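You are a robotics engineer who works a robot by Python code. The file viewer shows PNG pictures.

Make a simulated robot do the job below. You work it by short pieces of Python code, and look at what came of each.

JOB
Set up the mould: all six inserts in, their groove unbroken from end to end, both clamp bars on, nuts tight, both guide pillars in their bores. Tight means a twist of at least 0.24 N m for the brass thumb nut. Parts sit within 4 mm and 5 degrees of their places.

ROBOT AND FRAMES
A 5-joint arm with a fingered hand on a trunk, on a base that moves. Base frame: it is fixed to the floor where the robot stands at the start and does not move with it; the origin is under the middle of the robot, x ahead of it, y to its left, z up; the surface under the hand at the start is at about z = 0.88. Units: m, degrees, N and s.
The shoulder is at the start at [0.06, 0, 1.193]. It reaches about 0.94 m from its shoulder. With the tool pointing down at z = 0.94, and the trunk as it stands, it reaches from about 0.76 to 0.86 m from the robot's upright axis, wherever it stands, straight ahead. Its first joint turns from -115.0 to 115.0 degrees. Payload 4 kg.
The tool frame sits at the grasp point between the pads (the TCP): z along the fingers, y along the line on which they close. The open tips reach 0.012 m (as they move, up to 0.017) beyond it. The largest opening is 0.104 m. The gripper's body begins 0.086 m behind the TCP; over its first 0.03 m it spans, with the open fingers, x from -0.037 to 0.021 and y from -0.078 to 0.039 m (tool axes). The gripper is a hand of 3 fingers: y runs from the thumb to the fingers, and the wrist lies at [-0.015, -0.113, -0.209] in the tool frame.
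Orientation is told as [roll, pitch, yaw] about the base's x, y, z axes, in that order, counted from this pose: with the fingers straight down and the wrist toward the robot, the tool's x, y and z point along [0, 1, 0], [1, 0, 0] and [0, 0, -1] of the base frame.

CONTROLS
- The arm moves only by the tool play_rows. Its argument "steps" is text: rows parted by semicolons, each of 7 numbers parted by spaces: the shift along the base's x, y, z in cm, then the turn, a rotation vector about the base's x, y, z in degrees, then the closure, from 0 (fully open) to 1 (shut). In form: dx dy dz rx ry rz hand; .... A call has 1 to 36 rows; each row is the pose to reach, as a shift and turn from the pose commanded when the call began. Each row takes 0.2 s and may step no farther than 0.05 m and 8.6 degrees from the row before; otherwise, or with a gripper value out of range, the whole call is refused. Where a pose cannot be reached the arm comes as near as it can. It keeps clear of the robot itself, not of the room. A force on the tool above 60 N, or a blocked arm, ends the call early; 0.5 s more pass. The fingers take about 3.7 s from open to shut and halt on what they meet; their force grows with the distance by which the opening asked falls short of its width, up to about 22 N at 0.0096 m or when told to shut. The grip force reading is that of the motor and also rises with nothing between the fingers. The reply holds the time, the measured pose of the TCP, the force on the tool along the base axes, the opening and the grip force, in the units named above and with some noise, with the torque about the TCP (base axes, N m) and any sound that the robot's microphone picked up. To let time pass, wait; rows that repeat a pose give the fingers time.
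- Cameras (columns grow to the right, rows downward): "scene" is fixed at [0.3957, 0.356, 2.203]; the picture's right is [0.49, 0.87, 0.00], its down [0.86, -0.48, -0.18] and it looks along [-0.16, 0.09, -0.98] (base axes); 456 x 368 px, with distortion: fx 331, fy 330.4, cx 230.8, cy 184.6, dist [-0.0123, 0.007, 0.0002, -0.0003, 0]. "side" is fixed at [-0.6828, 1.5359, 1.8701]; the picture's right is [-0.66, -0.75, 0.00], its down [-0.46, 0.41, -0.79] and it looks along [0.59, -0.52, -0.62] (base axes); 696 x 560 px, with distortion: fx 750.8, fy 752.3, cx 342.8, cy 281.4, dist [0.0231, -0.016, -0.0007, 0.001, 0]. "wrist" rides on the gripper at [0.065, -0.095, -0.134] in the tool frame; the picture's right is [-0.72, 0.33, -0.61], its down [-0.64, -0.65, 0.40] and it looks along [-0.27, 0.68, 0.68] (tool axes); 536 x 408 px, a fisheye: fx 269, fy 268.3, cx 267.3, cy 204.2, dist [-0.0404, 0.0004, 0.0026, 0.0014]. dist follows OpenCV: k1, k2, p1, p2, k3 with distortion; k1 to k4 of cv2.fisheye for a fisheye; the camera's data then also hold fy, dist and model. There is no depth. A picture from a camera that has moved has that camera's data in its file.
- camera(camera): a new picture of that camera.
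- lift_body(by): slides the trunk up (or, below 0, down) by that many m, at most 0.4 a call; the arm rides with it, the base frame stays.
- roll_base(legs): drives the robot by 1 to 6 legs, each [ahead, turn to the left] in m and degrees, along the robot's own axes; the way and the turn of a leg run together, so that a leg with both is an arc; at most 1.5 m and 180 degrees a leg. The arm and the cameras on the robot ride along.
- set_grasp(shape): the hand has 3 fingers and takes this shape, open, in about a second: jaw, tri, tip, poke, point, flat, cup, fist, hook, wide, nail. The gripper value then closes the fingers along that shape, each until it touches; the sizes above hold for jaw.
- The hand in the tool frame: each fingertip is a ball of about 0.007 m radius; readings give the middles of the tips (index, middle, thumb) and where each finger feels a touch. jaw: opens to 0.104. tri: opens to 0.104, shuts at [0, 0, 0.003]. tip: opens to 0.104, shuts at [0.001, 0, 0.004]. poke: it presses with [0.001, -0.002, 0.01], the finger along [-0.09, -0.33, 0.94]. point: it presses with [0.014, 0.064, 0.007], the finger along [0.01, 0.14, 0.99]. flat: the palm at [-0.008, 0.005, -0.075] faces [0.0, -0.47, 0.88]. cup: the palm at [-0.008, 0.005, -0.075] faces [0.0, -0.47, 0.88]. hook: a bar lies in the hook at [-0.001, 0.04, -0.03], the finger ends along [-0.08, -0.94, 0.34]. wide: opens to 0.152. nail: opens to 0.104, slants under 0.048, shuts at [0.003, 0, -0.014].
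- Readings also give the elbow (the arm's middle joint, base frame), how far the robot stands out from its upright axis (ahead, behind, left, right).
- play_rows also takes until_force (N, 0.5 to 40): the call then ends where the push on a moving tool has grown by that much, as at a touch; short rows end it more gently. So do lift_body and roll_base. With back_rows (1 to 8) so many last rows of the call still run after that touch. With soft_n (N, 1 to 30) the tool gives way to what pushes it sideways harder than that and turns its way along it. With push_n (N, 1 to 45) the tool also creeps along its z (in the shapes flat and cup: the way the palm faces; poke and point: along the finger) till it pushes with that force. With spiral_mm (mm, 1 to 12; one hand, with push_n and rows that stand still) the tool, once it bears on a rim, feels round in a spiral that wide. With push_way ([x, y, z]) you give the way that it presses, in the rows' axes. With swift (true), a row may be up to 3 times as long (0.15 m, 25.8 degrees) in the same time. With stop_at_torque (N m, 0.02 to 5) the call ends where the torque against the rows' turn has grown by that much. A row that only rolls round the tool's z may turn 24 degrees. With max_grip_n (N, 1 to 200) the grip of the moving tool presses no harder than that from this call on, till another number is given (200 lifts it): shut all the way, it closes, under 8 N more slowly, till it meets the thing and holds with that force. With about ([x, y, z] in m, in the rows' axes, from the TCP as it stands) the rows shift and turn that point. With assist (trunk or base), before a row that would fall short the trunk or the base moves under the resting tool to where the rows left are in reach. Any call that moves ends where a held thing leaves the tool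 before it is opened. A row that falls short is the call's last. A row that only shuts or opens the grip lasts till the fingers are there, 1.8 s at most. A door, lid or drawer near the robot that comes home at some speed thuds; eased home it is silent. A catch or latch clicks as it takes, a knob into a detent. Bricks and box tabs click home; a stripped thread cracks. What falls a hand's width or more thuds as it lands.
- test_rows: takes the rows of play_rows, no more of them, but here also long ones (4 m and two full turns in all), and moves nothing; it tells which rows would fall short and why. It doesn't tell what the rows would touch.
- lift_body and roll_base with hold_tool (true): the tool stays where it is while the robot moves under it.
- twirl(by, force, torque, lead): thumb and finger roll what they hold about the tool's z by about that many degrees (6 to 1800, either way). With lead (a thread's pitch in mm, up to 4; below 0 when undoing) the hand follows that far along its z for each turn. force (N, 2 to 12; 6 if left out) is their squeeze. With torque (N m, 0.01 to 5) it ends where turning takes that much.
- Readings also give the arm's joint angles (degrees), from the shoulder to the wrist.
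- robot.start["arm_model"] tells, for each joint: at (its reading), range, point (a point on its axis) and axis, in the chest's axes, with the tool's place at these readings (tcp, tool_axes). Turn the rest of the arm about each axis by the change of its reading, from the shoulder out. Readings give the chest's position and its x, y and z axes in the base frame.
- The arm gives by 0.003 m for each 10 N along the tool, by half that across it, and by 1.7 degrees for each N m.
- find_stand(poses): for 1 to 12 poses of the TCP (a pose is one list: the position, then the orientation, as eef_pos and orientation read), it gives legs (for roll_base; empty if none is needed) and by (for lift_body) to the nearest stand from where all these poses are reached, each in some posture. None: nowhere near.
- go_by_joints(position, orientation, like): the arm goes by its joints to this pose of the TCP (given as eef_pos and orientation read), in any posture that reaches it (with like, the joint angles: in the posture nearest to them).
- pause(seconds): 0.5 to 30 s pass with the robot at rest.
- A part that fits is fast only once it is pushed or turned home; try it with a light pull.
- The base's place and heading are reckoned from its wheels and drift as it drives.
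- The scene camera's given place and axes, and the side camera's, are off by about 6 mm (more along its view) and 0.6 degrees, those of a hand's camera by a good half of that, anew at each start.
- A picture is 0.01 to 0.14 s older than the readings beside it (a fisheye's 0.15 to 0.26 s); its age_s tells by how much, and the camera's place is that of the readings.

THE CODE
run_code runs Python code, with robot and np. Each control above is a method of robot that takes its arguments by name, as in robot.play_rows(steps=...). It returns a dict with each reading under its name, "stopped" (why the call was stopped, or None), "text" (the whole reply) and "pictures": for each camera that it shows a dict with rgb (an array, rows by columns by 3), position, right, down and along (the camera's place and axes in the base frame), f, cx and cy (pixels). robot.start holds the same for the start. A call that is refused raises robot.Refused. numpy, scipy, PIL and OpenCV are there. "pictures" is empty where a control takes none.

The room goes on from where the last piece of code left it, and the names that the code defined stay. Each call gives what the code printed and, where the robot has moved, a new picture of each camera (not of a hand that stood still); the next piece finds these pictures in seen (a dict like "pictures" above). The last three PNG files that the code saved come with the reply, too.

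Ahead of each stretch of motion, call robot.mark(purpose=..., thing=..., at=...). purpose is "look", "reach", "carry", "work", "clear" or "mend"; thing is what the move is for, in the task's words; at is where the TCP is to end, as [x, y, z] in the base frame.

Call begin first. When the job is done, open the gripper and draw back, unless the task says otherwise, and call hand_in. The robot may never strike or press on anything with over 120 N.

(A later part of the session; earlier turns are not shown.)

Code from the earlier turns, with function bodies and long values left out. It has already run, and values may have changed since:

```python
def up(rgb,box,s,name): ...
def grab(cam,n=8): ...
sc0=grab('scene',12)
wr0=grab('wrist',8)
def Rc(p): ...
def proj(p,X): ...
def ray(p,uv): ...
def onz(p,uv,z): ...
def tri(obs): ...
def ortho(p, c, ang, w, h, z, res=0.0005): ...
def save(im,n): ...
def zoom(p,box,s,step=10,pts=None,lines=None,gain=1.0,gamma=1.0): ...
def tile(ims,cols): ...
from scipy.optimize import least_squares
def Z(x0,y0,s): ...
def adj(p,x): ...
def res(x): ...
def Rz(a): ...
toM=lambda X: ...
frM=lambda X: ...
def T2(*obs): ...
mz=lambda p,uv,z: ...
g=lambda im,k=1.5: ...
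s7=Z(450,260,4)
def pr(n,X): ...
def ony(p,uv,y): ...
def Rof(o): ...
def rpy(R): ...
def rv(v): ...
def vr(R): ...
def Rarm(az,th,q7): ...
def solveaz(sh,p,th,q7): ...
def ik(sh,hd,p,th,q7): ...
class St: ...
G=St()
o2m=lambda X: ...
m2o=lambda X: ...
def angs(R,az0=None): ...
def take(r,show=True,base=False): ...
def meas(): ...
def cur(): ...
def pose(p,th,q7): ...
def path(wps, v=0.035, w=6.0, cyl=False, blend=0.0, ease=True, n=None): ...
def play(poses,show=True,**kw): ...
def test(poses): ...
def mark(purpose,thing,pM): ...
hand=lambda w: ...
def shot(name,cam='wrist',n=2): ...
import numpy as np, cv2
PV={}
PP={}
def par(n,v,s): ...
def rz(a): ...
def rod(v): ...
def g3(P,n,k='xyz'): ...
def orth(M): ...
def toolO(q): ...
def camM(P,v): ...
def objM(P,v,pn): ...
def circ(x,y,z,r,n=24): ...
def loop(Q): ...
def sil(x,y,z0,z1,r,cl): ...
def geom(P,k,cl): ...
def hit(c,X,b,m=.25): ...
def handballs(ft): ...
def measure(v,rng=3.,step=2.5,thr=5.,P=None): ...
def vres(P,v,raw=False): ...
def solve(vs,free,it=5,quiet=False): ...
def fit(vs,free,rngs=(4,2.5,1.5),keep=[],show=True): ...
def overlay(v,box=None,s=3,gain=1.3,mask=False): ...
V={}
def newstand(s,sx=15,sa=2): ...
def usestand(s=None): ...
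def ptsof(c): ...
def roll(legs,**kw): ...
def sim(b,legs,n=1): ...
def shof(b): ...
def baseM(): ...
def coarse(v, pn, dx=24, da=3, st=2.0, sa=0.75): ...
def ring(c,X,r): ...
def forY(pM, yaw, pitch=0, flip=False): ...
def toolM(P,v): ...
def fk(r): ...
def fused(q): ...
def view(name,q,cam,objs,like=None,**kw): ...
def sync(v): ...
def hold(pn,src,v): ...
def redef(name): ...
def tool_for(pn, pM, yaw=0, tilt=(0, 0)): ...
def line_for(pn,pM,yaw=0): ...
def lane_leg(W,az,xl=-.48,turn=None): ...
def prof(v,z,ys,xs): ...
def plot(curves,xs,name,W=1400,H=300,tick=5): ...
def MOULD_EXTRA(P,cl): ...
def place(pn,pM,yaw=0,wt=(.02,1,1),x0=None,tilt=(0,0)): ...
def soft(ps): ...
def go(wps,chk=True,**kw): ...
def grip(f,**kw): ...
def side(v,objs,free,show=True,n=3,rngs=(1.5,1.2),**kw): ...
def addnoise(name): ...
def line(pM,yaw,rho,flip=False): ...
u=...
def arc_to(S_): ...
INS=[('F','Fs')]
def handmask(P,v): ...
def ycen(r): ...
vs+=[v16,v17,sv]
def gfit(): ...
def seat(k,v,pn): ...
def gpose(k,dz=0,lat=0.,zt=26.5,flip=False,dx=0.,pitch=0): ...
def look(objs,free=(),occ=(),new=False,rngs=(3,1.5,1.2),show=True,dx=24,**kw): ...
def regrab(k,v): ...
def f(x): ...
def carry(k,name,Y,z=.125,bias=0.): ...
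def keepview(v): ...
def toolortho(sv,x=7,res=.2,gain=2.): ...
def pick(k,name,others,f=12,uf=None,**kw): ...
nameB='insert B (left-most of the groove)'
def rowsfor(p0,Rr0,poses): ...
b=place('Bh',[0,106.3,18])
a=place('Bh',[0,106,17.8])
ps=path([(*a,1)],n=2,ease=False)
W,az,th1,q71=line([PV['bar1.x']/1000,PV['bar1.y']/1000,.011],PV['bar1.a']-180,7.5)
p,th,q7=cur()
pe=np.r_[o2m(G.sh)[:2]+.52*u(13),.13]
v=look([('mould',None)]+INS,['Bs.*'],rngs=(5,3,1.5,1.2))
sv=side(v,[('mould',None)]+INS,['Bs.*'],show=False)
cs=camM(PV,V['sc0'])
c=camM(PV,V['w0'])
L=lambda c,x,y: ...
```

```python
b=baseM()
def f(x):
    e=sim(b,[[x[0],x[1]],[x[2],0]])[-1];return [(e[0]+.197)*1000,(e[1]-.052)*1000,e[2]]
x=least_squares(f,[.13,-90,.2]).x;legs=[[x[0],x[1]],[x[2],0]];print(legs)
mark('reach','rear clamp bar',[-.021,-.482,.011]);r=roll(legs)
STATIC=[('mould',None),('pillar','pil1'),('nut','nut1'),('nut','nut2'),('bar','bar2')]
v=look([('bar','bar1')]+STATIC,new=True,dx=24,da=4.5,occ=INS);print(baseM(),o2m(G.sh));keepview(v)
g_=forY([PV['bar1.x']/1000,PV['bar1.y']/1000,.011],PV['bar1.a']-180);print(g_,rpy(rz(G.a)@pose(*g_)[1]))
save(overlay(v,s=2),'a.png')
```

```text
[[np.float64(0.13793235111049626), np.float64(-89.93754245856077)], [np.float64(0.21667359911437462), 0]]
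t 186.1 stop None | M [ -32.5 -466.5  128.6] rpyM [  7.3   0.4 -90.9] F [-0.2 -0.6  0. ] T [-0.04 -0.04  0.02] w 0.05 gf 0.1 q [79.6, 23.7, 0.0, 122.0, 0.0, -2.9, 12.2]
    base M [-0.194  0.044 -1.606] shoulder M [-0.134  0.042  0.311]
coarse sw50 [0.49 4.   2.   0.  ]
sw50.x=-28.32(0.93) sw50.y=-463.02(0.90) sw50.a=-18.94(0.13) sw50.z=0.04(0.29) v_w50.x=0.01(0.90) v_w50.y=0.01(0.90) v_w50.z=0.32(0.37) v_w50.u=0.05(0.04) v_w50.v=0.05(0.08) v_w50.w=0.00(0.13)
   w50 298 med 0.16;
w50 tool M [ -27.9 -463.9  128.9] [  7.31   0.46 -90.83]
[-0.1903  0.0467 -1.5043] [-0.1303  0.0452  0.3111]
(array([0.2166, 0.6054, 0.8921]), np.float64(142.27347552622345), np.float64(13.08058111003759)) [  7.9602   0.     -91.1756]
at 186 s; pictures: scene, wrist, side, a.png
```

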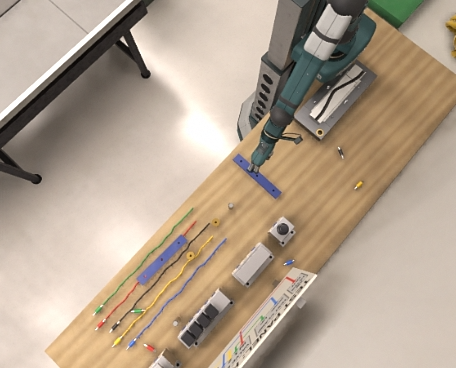

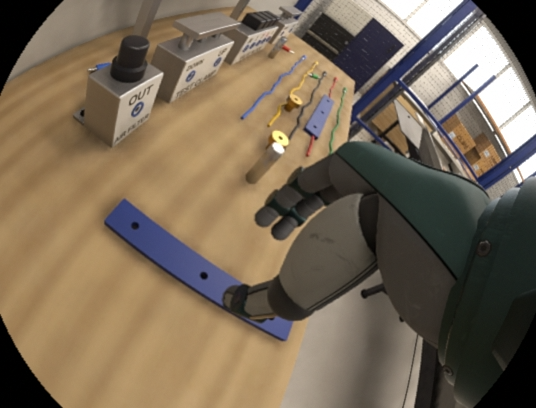

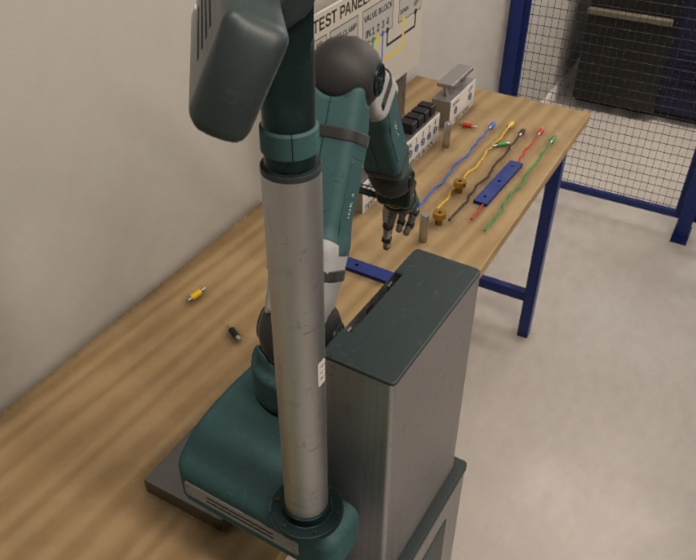

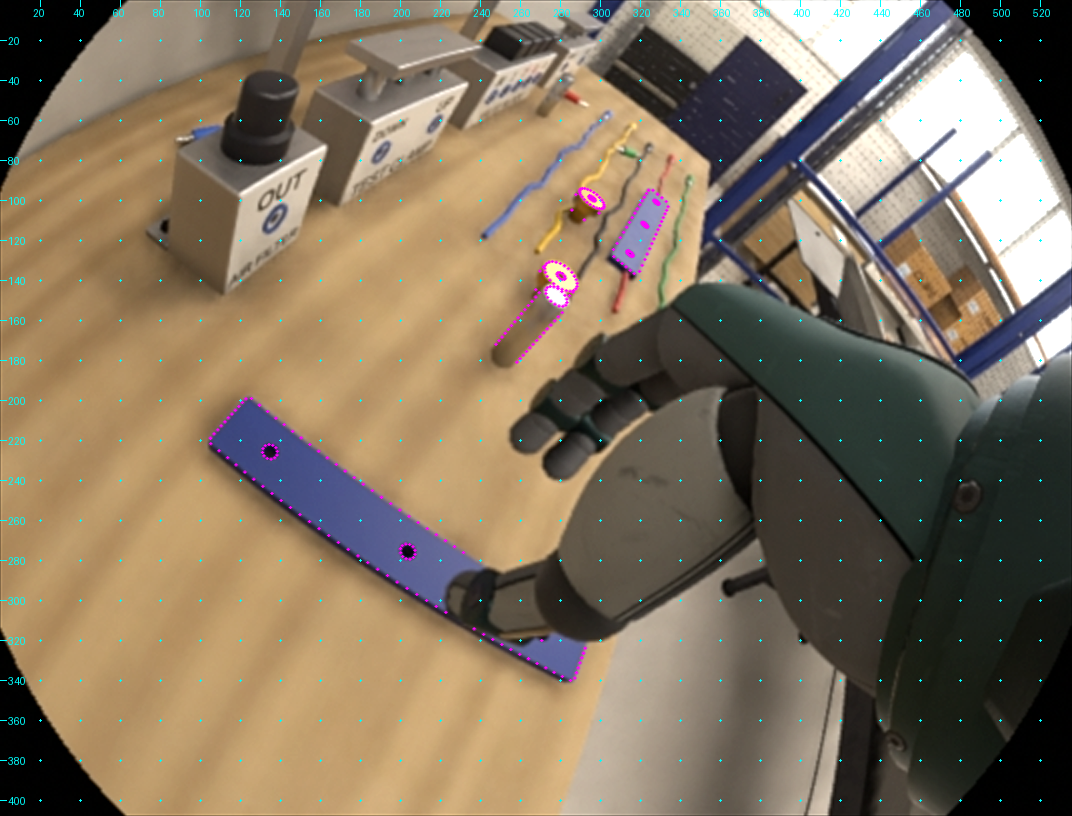

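```python
for c in 'xy': par('P0.'+c,PV['bar1.'+c],1)
par('P0.a',PV['bar1.a']-180,1)
g_=gpose('P',0,zt=21,pitch=.5)
r=go([(g_[0]+[0,0,.04],*g_[1:],G.h),(*g_,G.h)],v=.025,blend=.02)
v=look([('bar','P0')]+STATIC[1:]);vs.append(v);V[v['name']]['objs'][0]=('bar','bar1')
g1=gpose('P',0,zt=15,pitch=.5);g2=gpose('P',0,zt=5.5,pitch=.5)
r=go([(*g1,G.h),(*g2,G.h)],v=.0012,blend=.002,until_force=3,ease=False);print(G.r['fingertips'])
v=look([('bar','P0')]+STATIC[1:]);p,R=toolM(PV,v);print(p+np.array(G.r['fingertips'])*1000@R.T)
save(overlay(v,(120,150,380,380),4),'a.png')
```

```text
t 188.0 stop None | M [ -19.5 -483.    24.4] rpyM [  8.2  -0.4 -91.3] F [ 0.5  1.1 -0.6] T [-0.03  0.    0.03] w 0.05 gf 0.1 q [79.2, 41.0, 0.0, 117.2, 0.0, -16.3, 13.4]
    {"joints allow a turn about the tool's z of": [0.0, 0.0]}
    meas-cmd mm [ 1.3 -0.3  0.1] deg [ 0.12 -0.06 -0.16]
v_w51.x=-1.38(0.08) v_w51.y=-0.22(0.08) v_w51.z=0.05(0.11) v_w51.u=0.10(0.03) v_w51.v=0.02(0.05) v_w51.w=-0.00(0.03)
   w51 295 med 0.09;
w51 tool M [ -21.1 -482.9   23.9] [  8.19  -0.31 -91.37]
t 191.1 stop stopped in row 13: the force on the tool changed by as much as was asked; the commanded pose now lies on the row's line, as far along as the tool got | M [ -21.2 -482.6   12.1] rpyM [  7.8  -0.7 -90.7] F [ 0.9 -0.2  1.3] T [0.01 0.03 0.02] w 0.05 gf 0.0 q [79.2, 42.7, 0.0, 116.9, 0.0, -18.0, 12.7]
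    {'touch': [None, [-0.0156, 0.0309, 0.0114], None], "joints allow a turn about the tool's z of": [0.0, 0.0], 'stopped in row 13': "the force on the tool changed by as much as was asked; the commanded pose now lies on the row's line, as far along as the tool got"}
[[0.0062, 0.0318, 0.0048], [-0.0109, 0.0327, 0.0036], [0.0008, -0.0323, 0.0026]]
v_w52.x=-0.86(0.08) v_w52.y=0.08(0.08) v_w52.z=0.31(0.10) v_w52.u=0.06(0.02) v_w52.v=-0.00(0.05) v_w52.w=0.00(0.03)
   w52 291 med 0.09;
w52 tool M [ -21.7 -482.2   12.3] [  7.83  -0.71 -90.83]
[[ -15.4057 -514.1565    8.7552]
 [ -32.5213 -514.8238    7.627 ]
 [ -20.13   -449.9687    9.4044]]
at 191 s; pictures: scene, wrist, side, a.png
```

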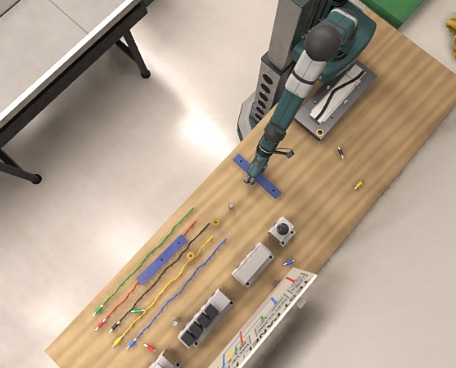

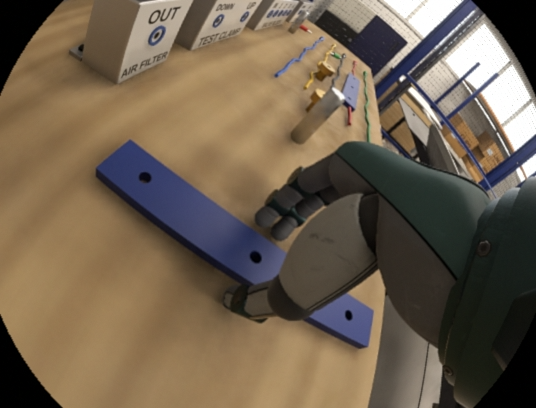

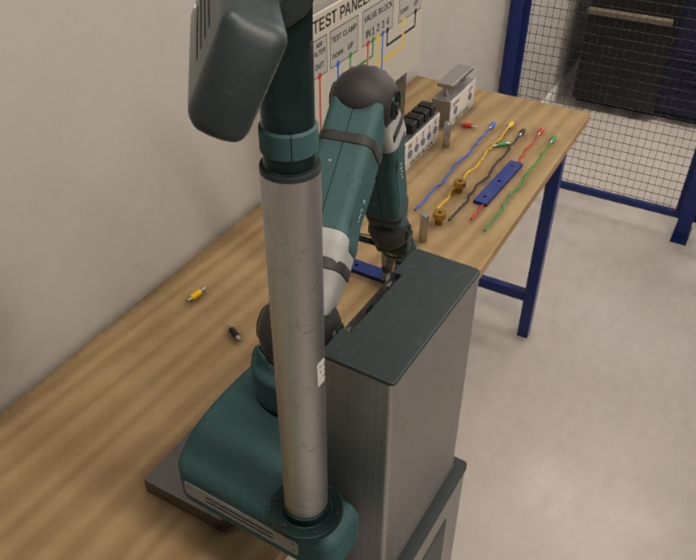

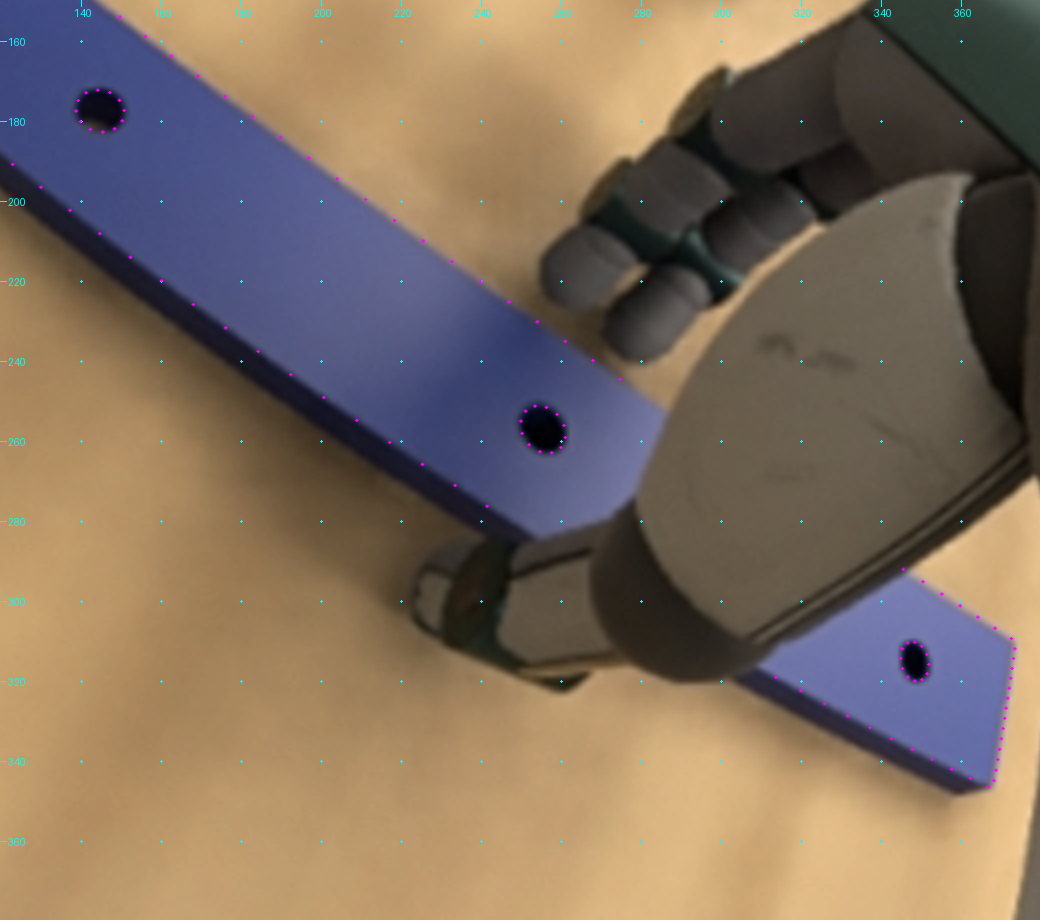

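```python
g1=gpose('P',0,zt=7.6,pitch=1.6,lat=.3);ps=path([(*g1,G.h)],n=2,ease=False)
r=play(ps+[ps[-1],(*ps[-1][:2],1.)],push_n=5,max_grip_n=13);print(G.r['fingertips']);G.lost=True
for c in 'xya': par('P1.'+c,PV['P0.'+c],2)
v=look([('bar','P1')]+STATIC[1:],['P1.*'],rngs=(4,2,1.2));p,R=toolM(PV,v);print(p+np.array(G.r['fingertips'])*1000@R.T)
hold('Ph','P1',v);print(g3(PV,'Ph'))
save(overlay(v,(120,150,380,380),4),'a.png')
```

```text
t 193.2 stop None | M [ -18.6 -482.7   12. ] rpyM [  8.5  -1.7 -91.2] F [ 0.2 -2.7  3.7] T [-0.04 -0.01 -0.04] w 0.0335 gf 12.6 q [79.1, 43.0, 0.0, 117.5, 0.0, -20.0, 13.4]
    {'mean force': [-0.09, -0.84, 4.78], 'touch': [[0.0056, 0.0183, 0.0046], [-0.0127, 0.0186, 0.006], [-0.0006, -0.0174, 0.0026]], "joints allow a turn about the tool's z of": [0.0, 0.0]}
[[0.0059, 0.022, 0.0036], [-0.0117, 0.0224, 0.0034], [-0.0002, -0.0232, 0.0028]]
P1.x=-21.46(0.25) P1.y=-481.70(0.64) P1.a=-91.17(0.08) v_w53.x=-1.45(0.21) v_w53.y=1.32(0.65) v_w53.z=-0.33(0.10) v_w53.u=0.01(0.03) v_w53.v=0.03(0.07) v_w53.w=-0.00(0.04)
   w53 289 med 0.15;
w53 tool M [ -20.4 -481.5   11.2] [  8.46  -1.75 -91.27]
[[ -14.5301 -503.708     9.1474]
 [ -31.9741 -503.7945    6.7683]
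 [ -19.6796 -458.4071    7.6634]]
[  0.2216  -1.0535 -11.1681]
at 193 s; pictures: scene, wrist, side, a.png
```

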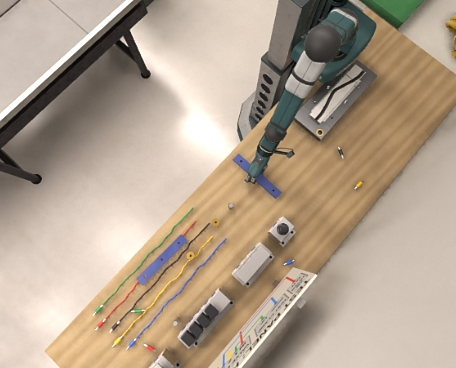

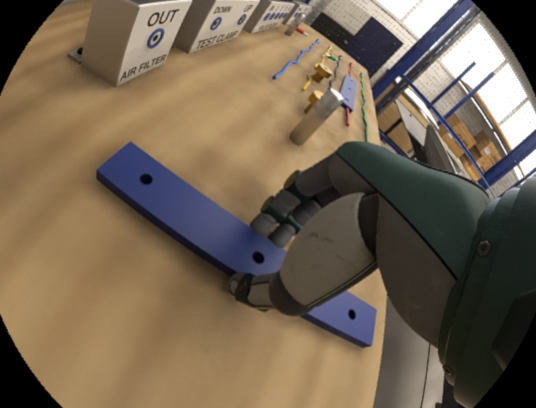

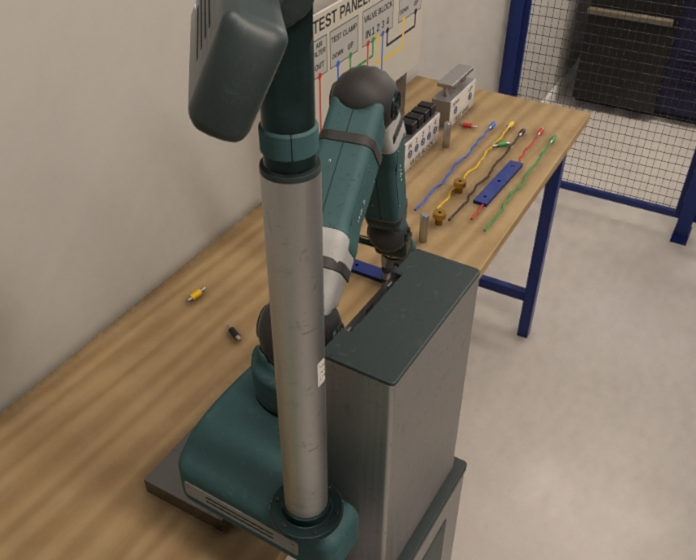

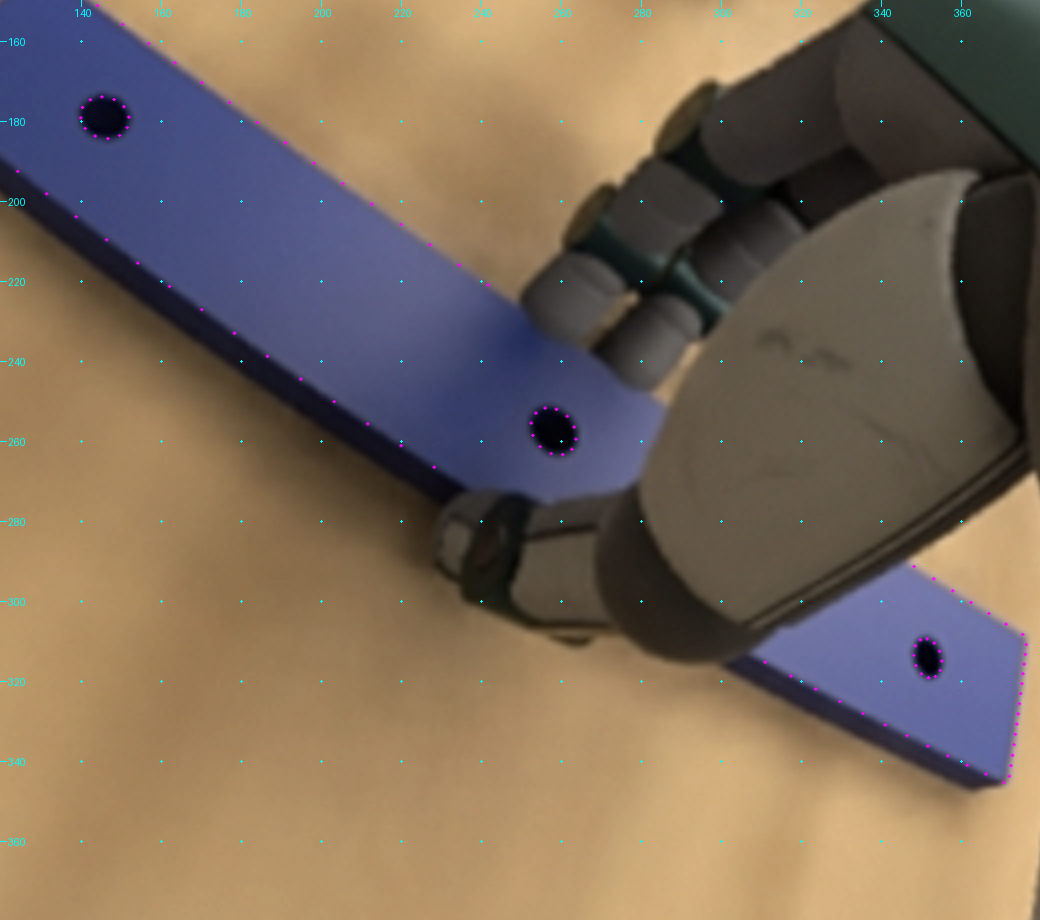

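```python
mark('carry','rear clamp bar',[.048,0,.063])
p,th,q7=cur();r=go([(p+[0,0,.018],th,q7,1)],v=.004,chk=False);print(G.r['fingertips'])
v=look([('bar','Ph')]+STATIC[1:],['Ph.*'],rngs=(6,3,1.5,1.2))
save(overlay(v,(80,130,390,380),4),'a.png')
```

```text
t 194.6 stop stopped in row 7: the held thing left the tool; the commanded pose is now the measured one | M [ -18.  -482.1   27.4] rpyM [  8.5  -1.6 -91.2] F [-0.2  0.2  0.6] T [ 0.    0.   -0.04] w 0.0189 gf 0.1 q [79.0, 40.6, 0.0, 118.1, 0.0, -18.1, 13.5]
    {"joints allow a turn about the tool's z of": [0.0, 0.0], 'stopped in row 7': 'the held thing left the tool; the commanded pose is now the measured one'}
[[0.006, 0.0144, 0.0043], [-0.011, 0.0152, 0.0049], [0.0016, -0.0142, 0.0016]]
Ph.x=1.16(0.65) Ph.y=0.65(0.59) Ph.z=-11.08(0.91) Ph.u=-0.21(0.49) Ph.v=0.12(0.85) Ph.a=0.42(0.39) v_w54.x=-1.37(0.25) v_w54.y=0.50(1.07) v_w54.z=-0.64(0.50) v_w54.u=-0.05(0.05) v_w54.v=0.06(0.10) v_w54.w=-0.02(0.04)
   w54 194 med 0.17;
w54 tool M [ -19.4 -481.8   25.9] [  8.47  -1.66 -91.26]
   held Ph [ -18.73 -482.97   14.8 ] [  0.01   0.33 -90.73]
at 195 s; pictures: scene, wrist, side, a.png
```

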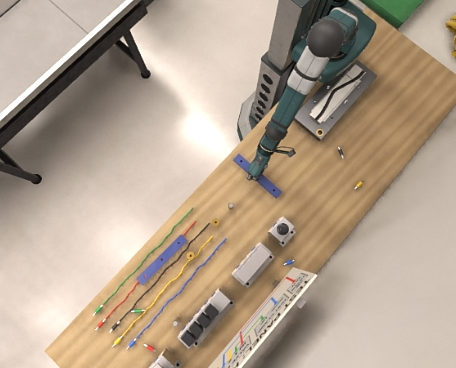

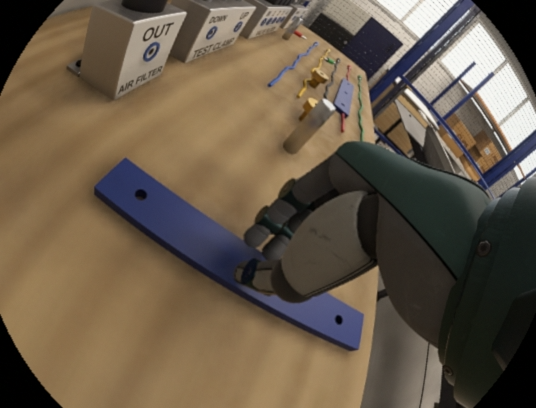

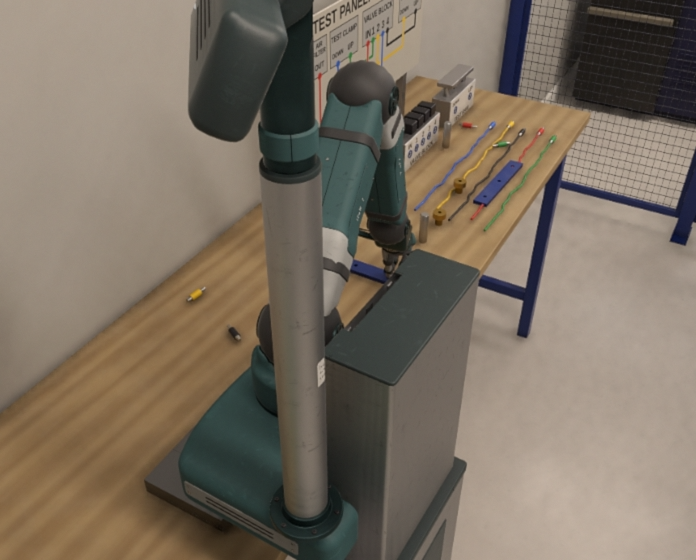

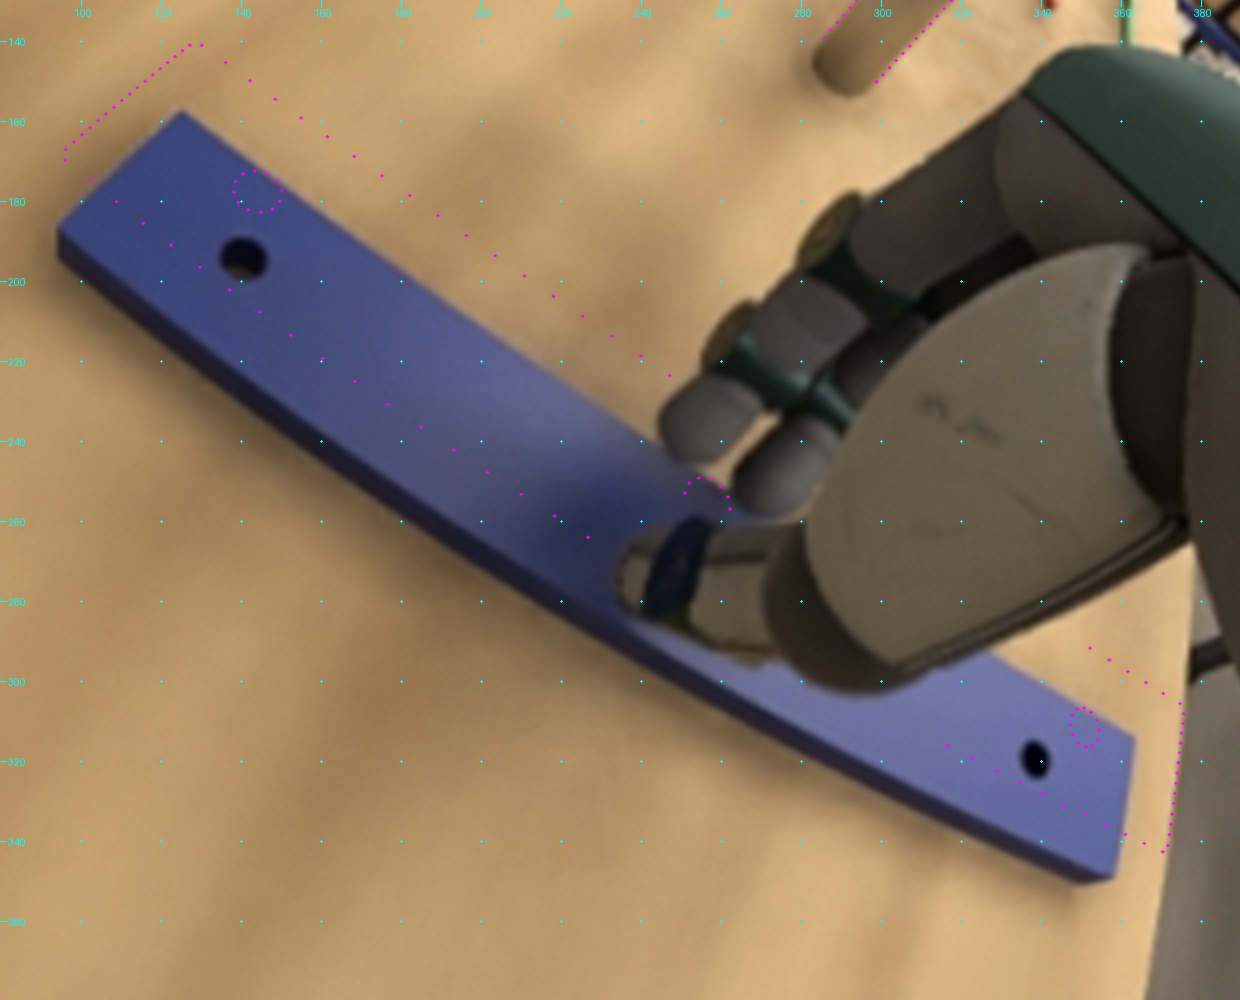

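```python
v['objs'][0]=('bar','P0')
for c in 'xya': par('P0.'+c,PV['P0.'+c],5)
coarse(v,'P0',dx=8,da=2,st=1,sa=.5);fit([v],['P0.*','v_w54.*'],(3,1.5,1.2));sync(v)
p,th,q7=cur();G.h=hand(.019);mark('mend','rear clamp bar',[-.021,-.482,.011])
r=go([(p+[0,0,.012],th,q7,hand(.03))],v=.006,chk=False)
r=take(robot.set_grasp(shape='nail'));G.h=0.;print(r['text'])
g_=forY([PV['P0.x']/1000,PV['P0.y']/1000,.026],PV['P0.a'])
r=go([(*g_,hand(.046))],v=.006);print(G.r['fingertips'])
v=look([('bar','P0')]+STATIC[1:]);p,R=toolM(PV,v);print(p+np.array(G.r['fingertips'])*1000@R.T)
save(overlay(v,(120,150,380,380),4),'a.png')
```

```text
coarse P0 [0.73 1.   2.   0.5 ]
P0.x=-20.62(0.30) P0.y=-479.41(0.61) P0.a=-90.62(0.09) v_w54.x=-1.23(0.21) v_w54.y=1.39(0.64) v_w54.z=-0.14(0.13) v_w54.u=-0.02(0.04) v_w54.v=0.04(0.09) v_w54.w=-0.02(0.04)
   w54 280 med 0.09;
t 196.3 stop None | M [ -18.9 -482.8   39. ] rpyM [  8.5  -1.6 -91.2] F [-0.4  0.4 -0.2] T [0.   0.01 0.01] w 0.0279 gf 0.2 q [79.0, 38.8, 0.0, 118.5, 0.0, -16.7, 13.5]
    {"joints allow a turn about the tool's z of": [0.0, 0.0]}
    meas-cmd mm [ 0.9 -1.7  0.6] deg [ 0.03 -0.    0.01]
t 197.2 stop None | M [ -19.  -482.7   38.8] rpyM [  8.5  -1.6 -91.2] F [-0.4  0.   0. ] T [-0.02  0.03  0.02] w 0.0957 gf 0.1 q [79.0, 38.8, 0.0, 118.5, 0.0, -16.7, 13.5]
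time: 197.2
eef_pos: [0.219, 0.6058, 0.9199]
orientation: [8.5, -1.6, -72.3]
force: [-0.4, -0.1, 0.0]
ft_torque: [-0.03, 0.02, 0.02]
gripper_width: 0.0957
grasp_force: 0.1
shape: nail
fingertips: [[-0.0006, 0.0569, 0.0034], [-0.0087, -0.0036, -0.0442], [-0.0003, -0.0575, 0.0024]]
joint angles: [79.0, 38.8, 0.0, 118.5, 0.0, -16.7, 13.5]
elbow: [0.0576, 0.8579, 1.4332]
trunk travel left (down, up): [-0.706, 0.284]
robot x, y, heading: [-0.1127, 1.0497, 17.4]
stands out: [0.286, 0.286, 0.326, 0.591]
chest position: [-0.1146, 1.051, 1.1922]
chest axes: [[0.9541, 0.2995, 0.0], [-0.2995, 0.9541, 0.0001], [0.0, -0.0001, 1.0]]
t 200.8 stop None | M [ -19.4 -480.9   26.5] rpyM [  7.8   0.1 -90.8] F [0.6 0.3 0.5] T [ 0.01  0.02 -0.01] w 0.0438 gf 0.1 q [79.1, 40.5, 0.0, 117.2, 0.0, -15.3, 12.8]
    {"joints allow a turn about the tool's z of": [0.0, 0.0]}
    meas-cmd mm [ 1.6 -1.   0.5] deg [ 0.15 -0.13 -0.22]
[[0.0013, 0.0305, -0.0141], [-0.0087, -0.0047, -0.0478], [-0.0003, -0.0296, -0.0142]]
v_w55.x=-1.52(0.09) v_w55.y=1.88(0.08) v_w55.z=0.38(0.11) v_w55.u=-0.05(0.02) v_w55.v=0.06(0.06) v_w55.w=0.03(0.03)
   w55 289 med 0.08;
w55 tool M [ -21.1 -479.3   26.2] [  7.76   0.02 -90.79]
[[ -22.135  -509.8087   40.3435]
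 [ -36.1043 -474.4213   72.3953]
 [ -22.9028 -449.6923   40.2436]]
at 201 s; pictures: scene, wrist, side, a.png
```

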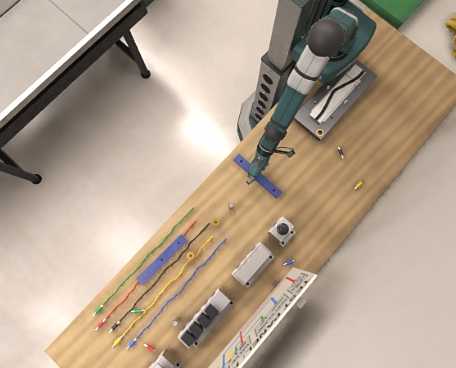

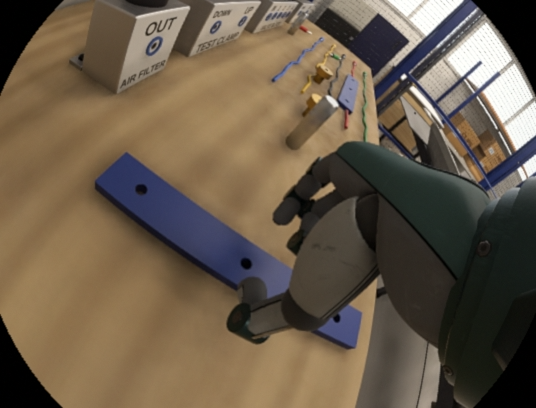

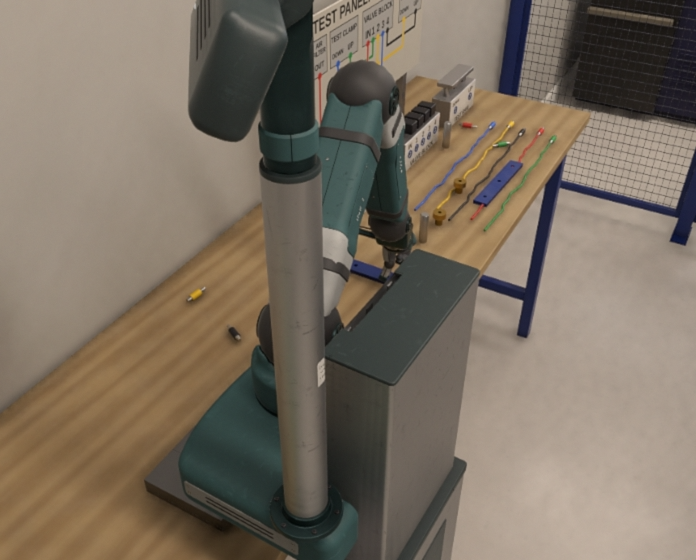

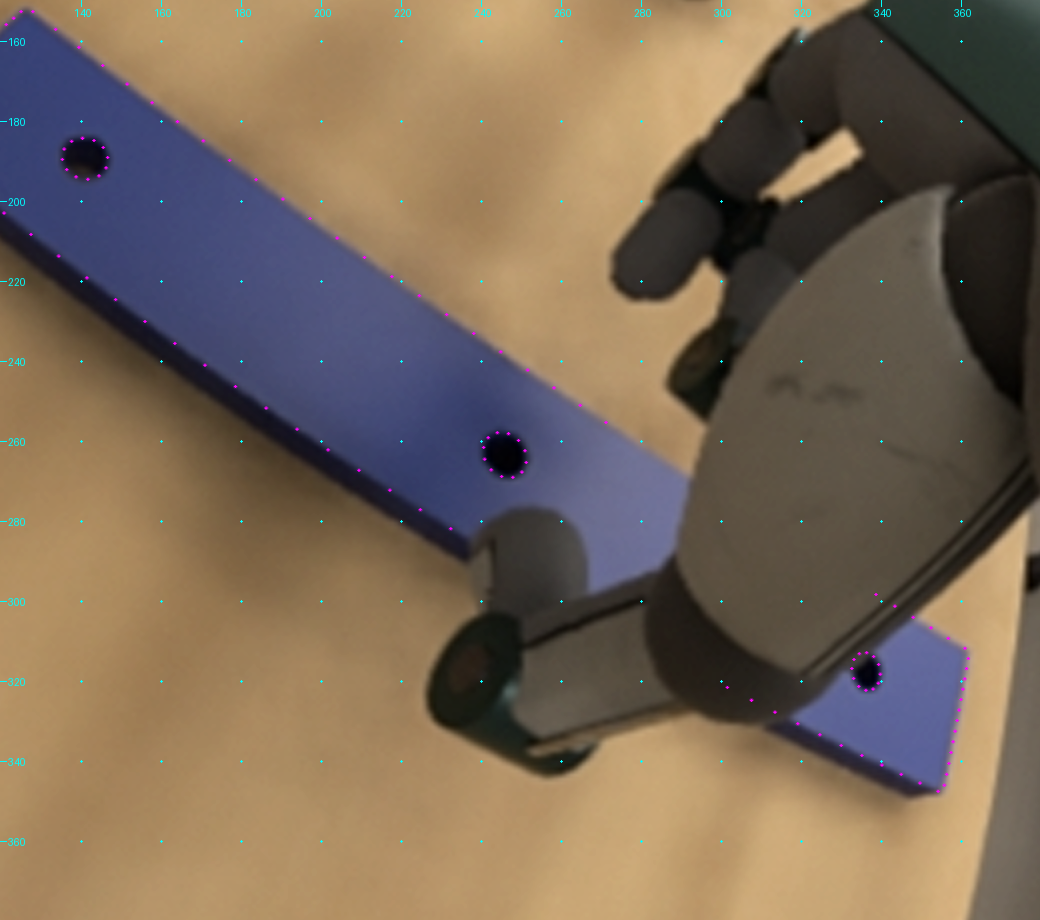

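```python
def tippose(pM,yaw,off,pitch=0):
    q=np.array(pM,float)
    for i in range(3):
        g=forY(q/1000,yaw,pitch);q=np.array(pM)-rz(G.a)@pose(*g)[1]@off
    return forY(q/1000,yaw,pitch)
off=np.array([.5,.4,-14.1]);c0=g3(PV,'P0')
g1=tippose(c0+[0,0,17],PV['P0.a'],off);g2=tippose(c0+[0,0,5],PV['P0.a'],off)
r=go([(*g1,G.h)],v=.008,chk=False)
r=go([(*g2,G.h)],v=.0012,until_force=2.5,ease=False,chk=False);print(G.r['fingertips'])
v=look([('bar','P0')]+STATIC[1:],show=False);p,R=toolM(PV,v);print(p+np.array(G.r['fingertips'])*1000@R.T)
r=play([(*G.cmd,G.h),(*G.cmd,1.)],push_n=3,max_grip_n=9);print(G.r['fingertips']);G.lost=True
for c in 'xya': par('P1.'+c,PV['P0.'+c],2)
for c in 'zuv': par('P1.'+c,0,1.5)
v=look([('bar','P1')]+STATIC[1:],['P1.*'],rngs=(4,2,1.2));p,R=toolM(PV,v);print(p+np.array(G.r['fingertips'])*1000@R.T)
print([None if t is None else p+R@np.array(t)*1000 for t in G.r['touch']])
save(overlay(v,(120,150,380,380),4),'a.png')
```

```text
t 202.3 stop None | M [ -20.  -480.1    4.2] rpyM [  7.6  -0.1 -90.4] F [ 0.5 -0.2 -0.4] T [-0.01  0.03  0.01] w 0.0438 gf 0.1 q [78.9, 44.0, 0.0, 116.2, 0.0, -17.8, 12.5]
    {"joints allow a turn about the tool's z of": [0.0, 0.0]}
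    meas-cmd mm [-0.4 -1.3  1.3] deg [-0.14  0.11  0.18]
t 205.1 stop stopped in row 11: the force on the tool changed by as much as was asked; the commanded pose now lies on the row's line, as far along as the tool got | M [ -18.8 -479.9   -7.1] rpyM [  7.6   0.  -90.4] F [0.1 0.2 1.2] T [ 0.03 -0.01 -0.01] w 0.0451 gf 0.1 q [78.9, 45.6, 0.0, 115.6, 0.0, -18.8, 12.5]
    {'touch': [None, None, [-0.0026, -0.0245, -0.0059]], "joints allow a turn about the tool's z of": [0.0, 0.0], 'stopped in row 11': "the force on the tool changed by as much as was asked; the commanded pose now lies on the row's line, as far along as the tool got"}
[[0.0013, 0.0305, -0.0141], [-0.0087, -0.0047, -0.0478], [0.0009, -0.0308, -0.015]]
w56 tool M [ -19.7 -479.7   -7. ] [  7.6    0.04 -90.4 ]
[[ -20.4749 -510.1698    7.1358]
 [ -34.599  -474.8957   39.2446]
 [ -20.5632 -448.8683    8.023 ]]
t 207.2 stop None | M [ -18.  -480.2   -8.3] rpyM [  7.6   0.  -90.4] F [-0.9 -0.8  4.5] T [-0.01  0.    0.02] w 0.0305 gf 8.6 q [78.9, 45.7, 0.0, 115.6, 0.0, -19.0, 12.6]
    {'mean force': [0.15, -0.76, 2.42], 'touch': [[0.0002, 0.0179, -0.0118], None, [-0.0001, -0.0199, -0.0109]], "joints allow a turn about the tool's z of": [0.0, 0.0]}
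[[0.0025, 0.0227, -0.0143], [-0.0093, -0.003, -0.056], [0.0025, -0.0242, -0.015]]
P1.x=-20.95(0.29) P1.y=-479.98(0.94) P1.a=-90.58(0.09) P1.z=-0.84(0.36) P1.u=0.08(0.23) P1.v=0.14(0.14) v_w57.x=-1.33(0.27) v_w57.y=0.39(0.93) v_w57.z=-1.07(0.35) v_w57.u=0.00(0.05) v_w57.v=0.06(0.10) v_w57.w=-0.00(0.05)
   w57 277 med 0.11;
w57 tool M [ -19.4 -480.6   -8.6] [  7.56  -0.03 -90.39]
[[ -18.9758 -503.3422    5.8819]
 [ -35.9869 -477.5033   45.6512]
 [ -18.7507 -456.4422    6.5485]]
[array([ -20.8943, -498.5307,    3.0982]), None, array([ -20.8175, -460.7309,    2.1445])]
at 207 s; pictures: scene, wrist, side, a.png
```

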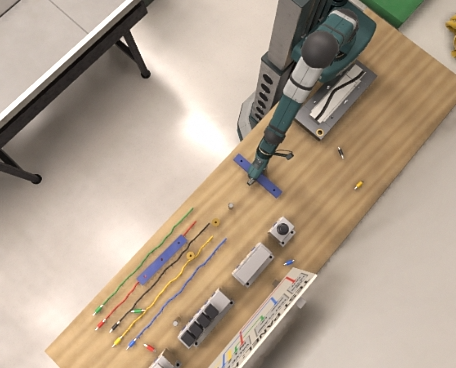

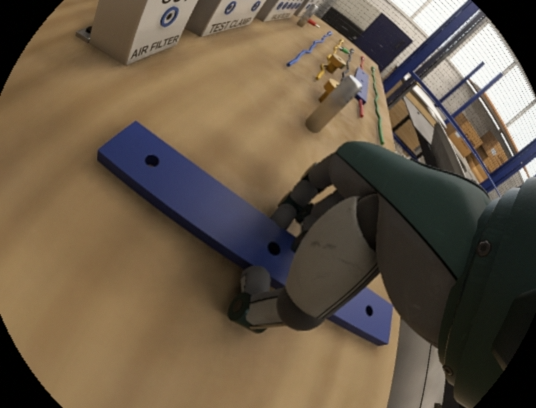

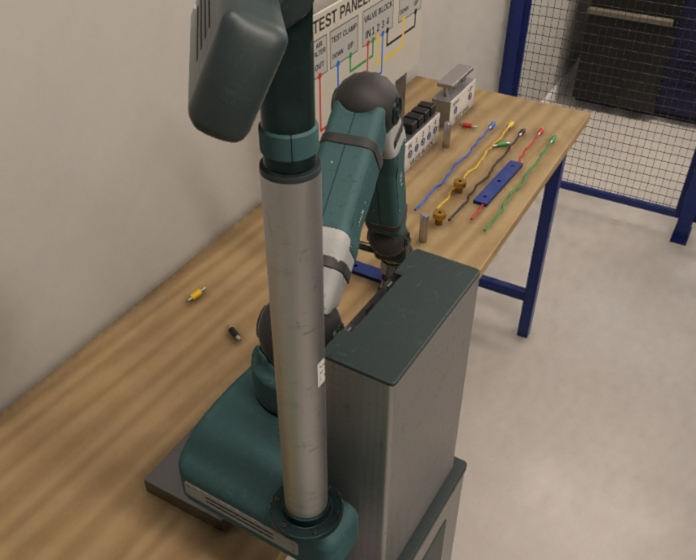

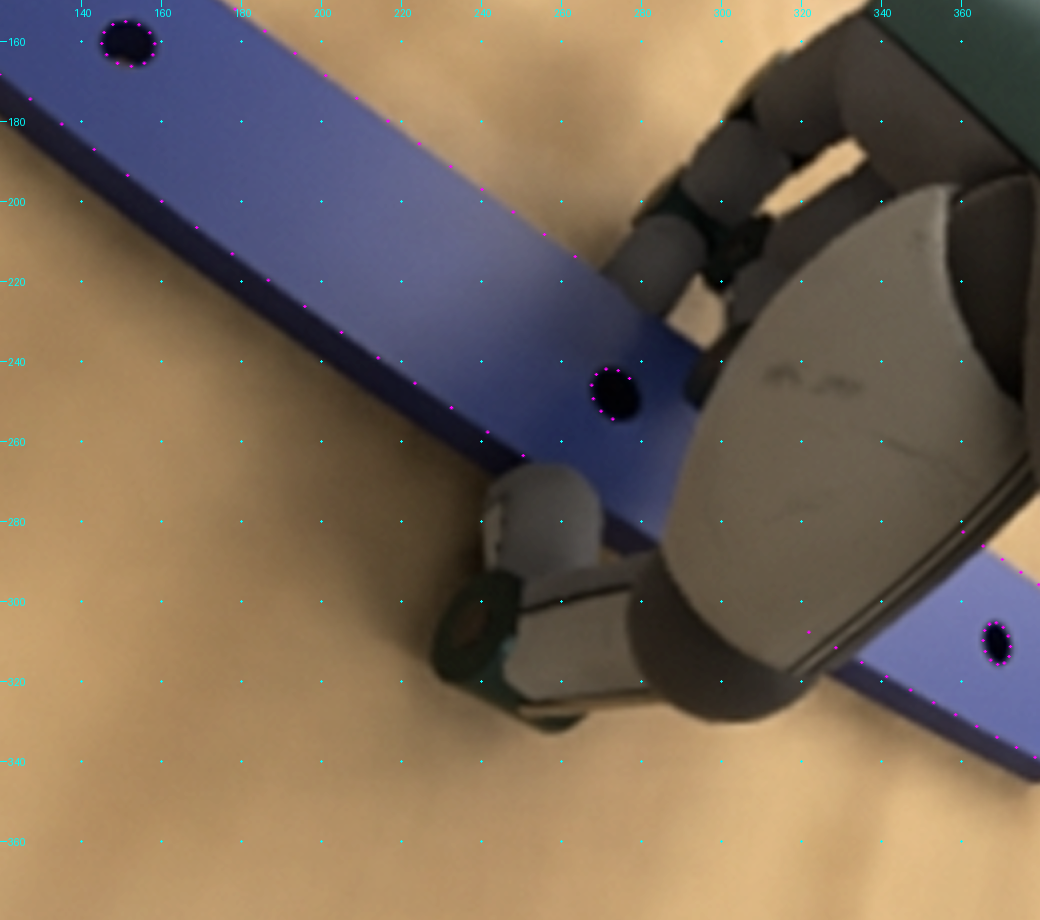

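```python
for c in 'zuv': par('P1.'+c,0,.1)
fit([v],['P1.*','v_w57.*'],(1.5,),show=False);sync(v);hold('Ph','P1',v);print(g3(PV,'Ph'))
mark('carry','rear clamp bar',[.048,0,.045])
p,th,q7=cur();r=go([(p+[0,0,.014],th,q7,1)],v=.005,chk=False);print(G.r['fingertips'])
for c in 'uv': PP['Ph.'+c]=(0,6)
v=look([('bar','Ph')]+STATIC[1:],['Ph.*'],rngs=(7,4,2,1.2))
save(overlay(v,(80,110,410,380),3.6),'a.png')
```

```text
[-0.6741 -1.5891  7.8488]
t 208.6 stop None | M [ -17.3 -479.4    3.8] rpyM [  7.5   0.2 -90.4] F [-0.6 -0.2 -6.9] T [ 0.03 -0.02  0.01] w 0.029 gf 8.9 q [78.8, 43.7, 0.0, 116.5, 0.0, -17.7, 12.6]
    {'touch': [[0.001, 0.0164, -0.0125], None, [0.0005, -0.0188, -0.0124]], "joints allow a turn about the tool's z of": [0.0, 0.0]}
    meas-cmd mm [ 1.7  0.8 -2.3] deg [0.1  0.16 0.03]
[[0.0022, 0.0221, -0.0128], [-0.0097, -0.0019, -0.0591], [0.0022, -0.0249, -0.014]]
Ph.x=-4.20(0.19) Ph.y=-1.15(0.26) Ph.z=10.32(0.17) Ph.u=1.05(0.17) Ph.v=0.93(0.31) Ph.a=-2.06(0.13) v_w58.x=-1.52(0.27) v_w58.y=0.15(1.06) v_w58.z=-0.84(0.49) v_w58.u=-0.02(0.06) v_w58.v=0.06(0.10) v_w58.w=0.01(0.04)
   w58 265 med 0.21;
w58 tool M [ -18.9 -479.4    3.3] [  7.51   0.13 -90.35]
   held Ph [ -20.03 -475.22   13.58] [  1.51   0.14 -92.6 ]
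at 209 s; pictures: scene, wrist, side, a.png
```

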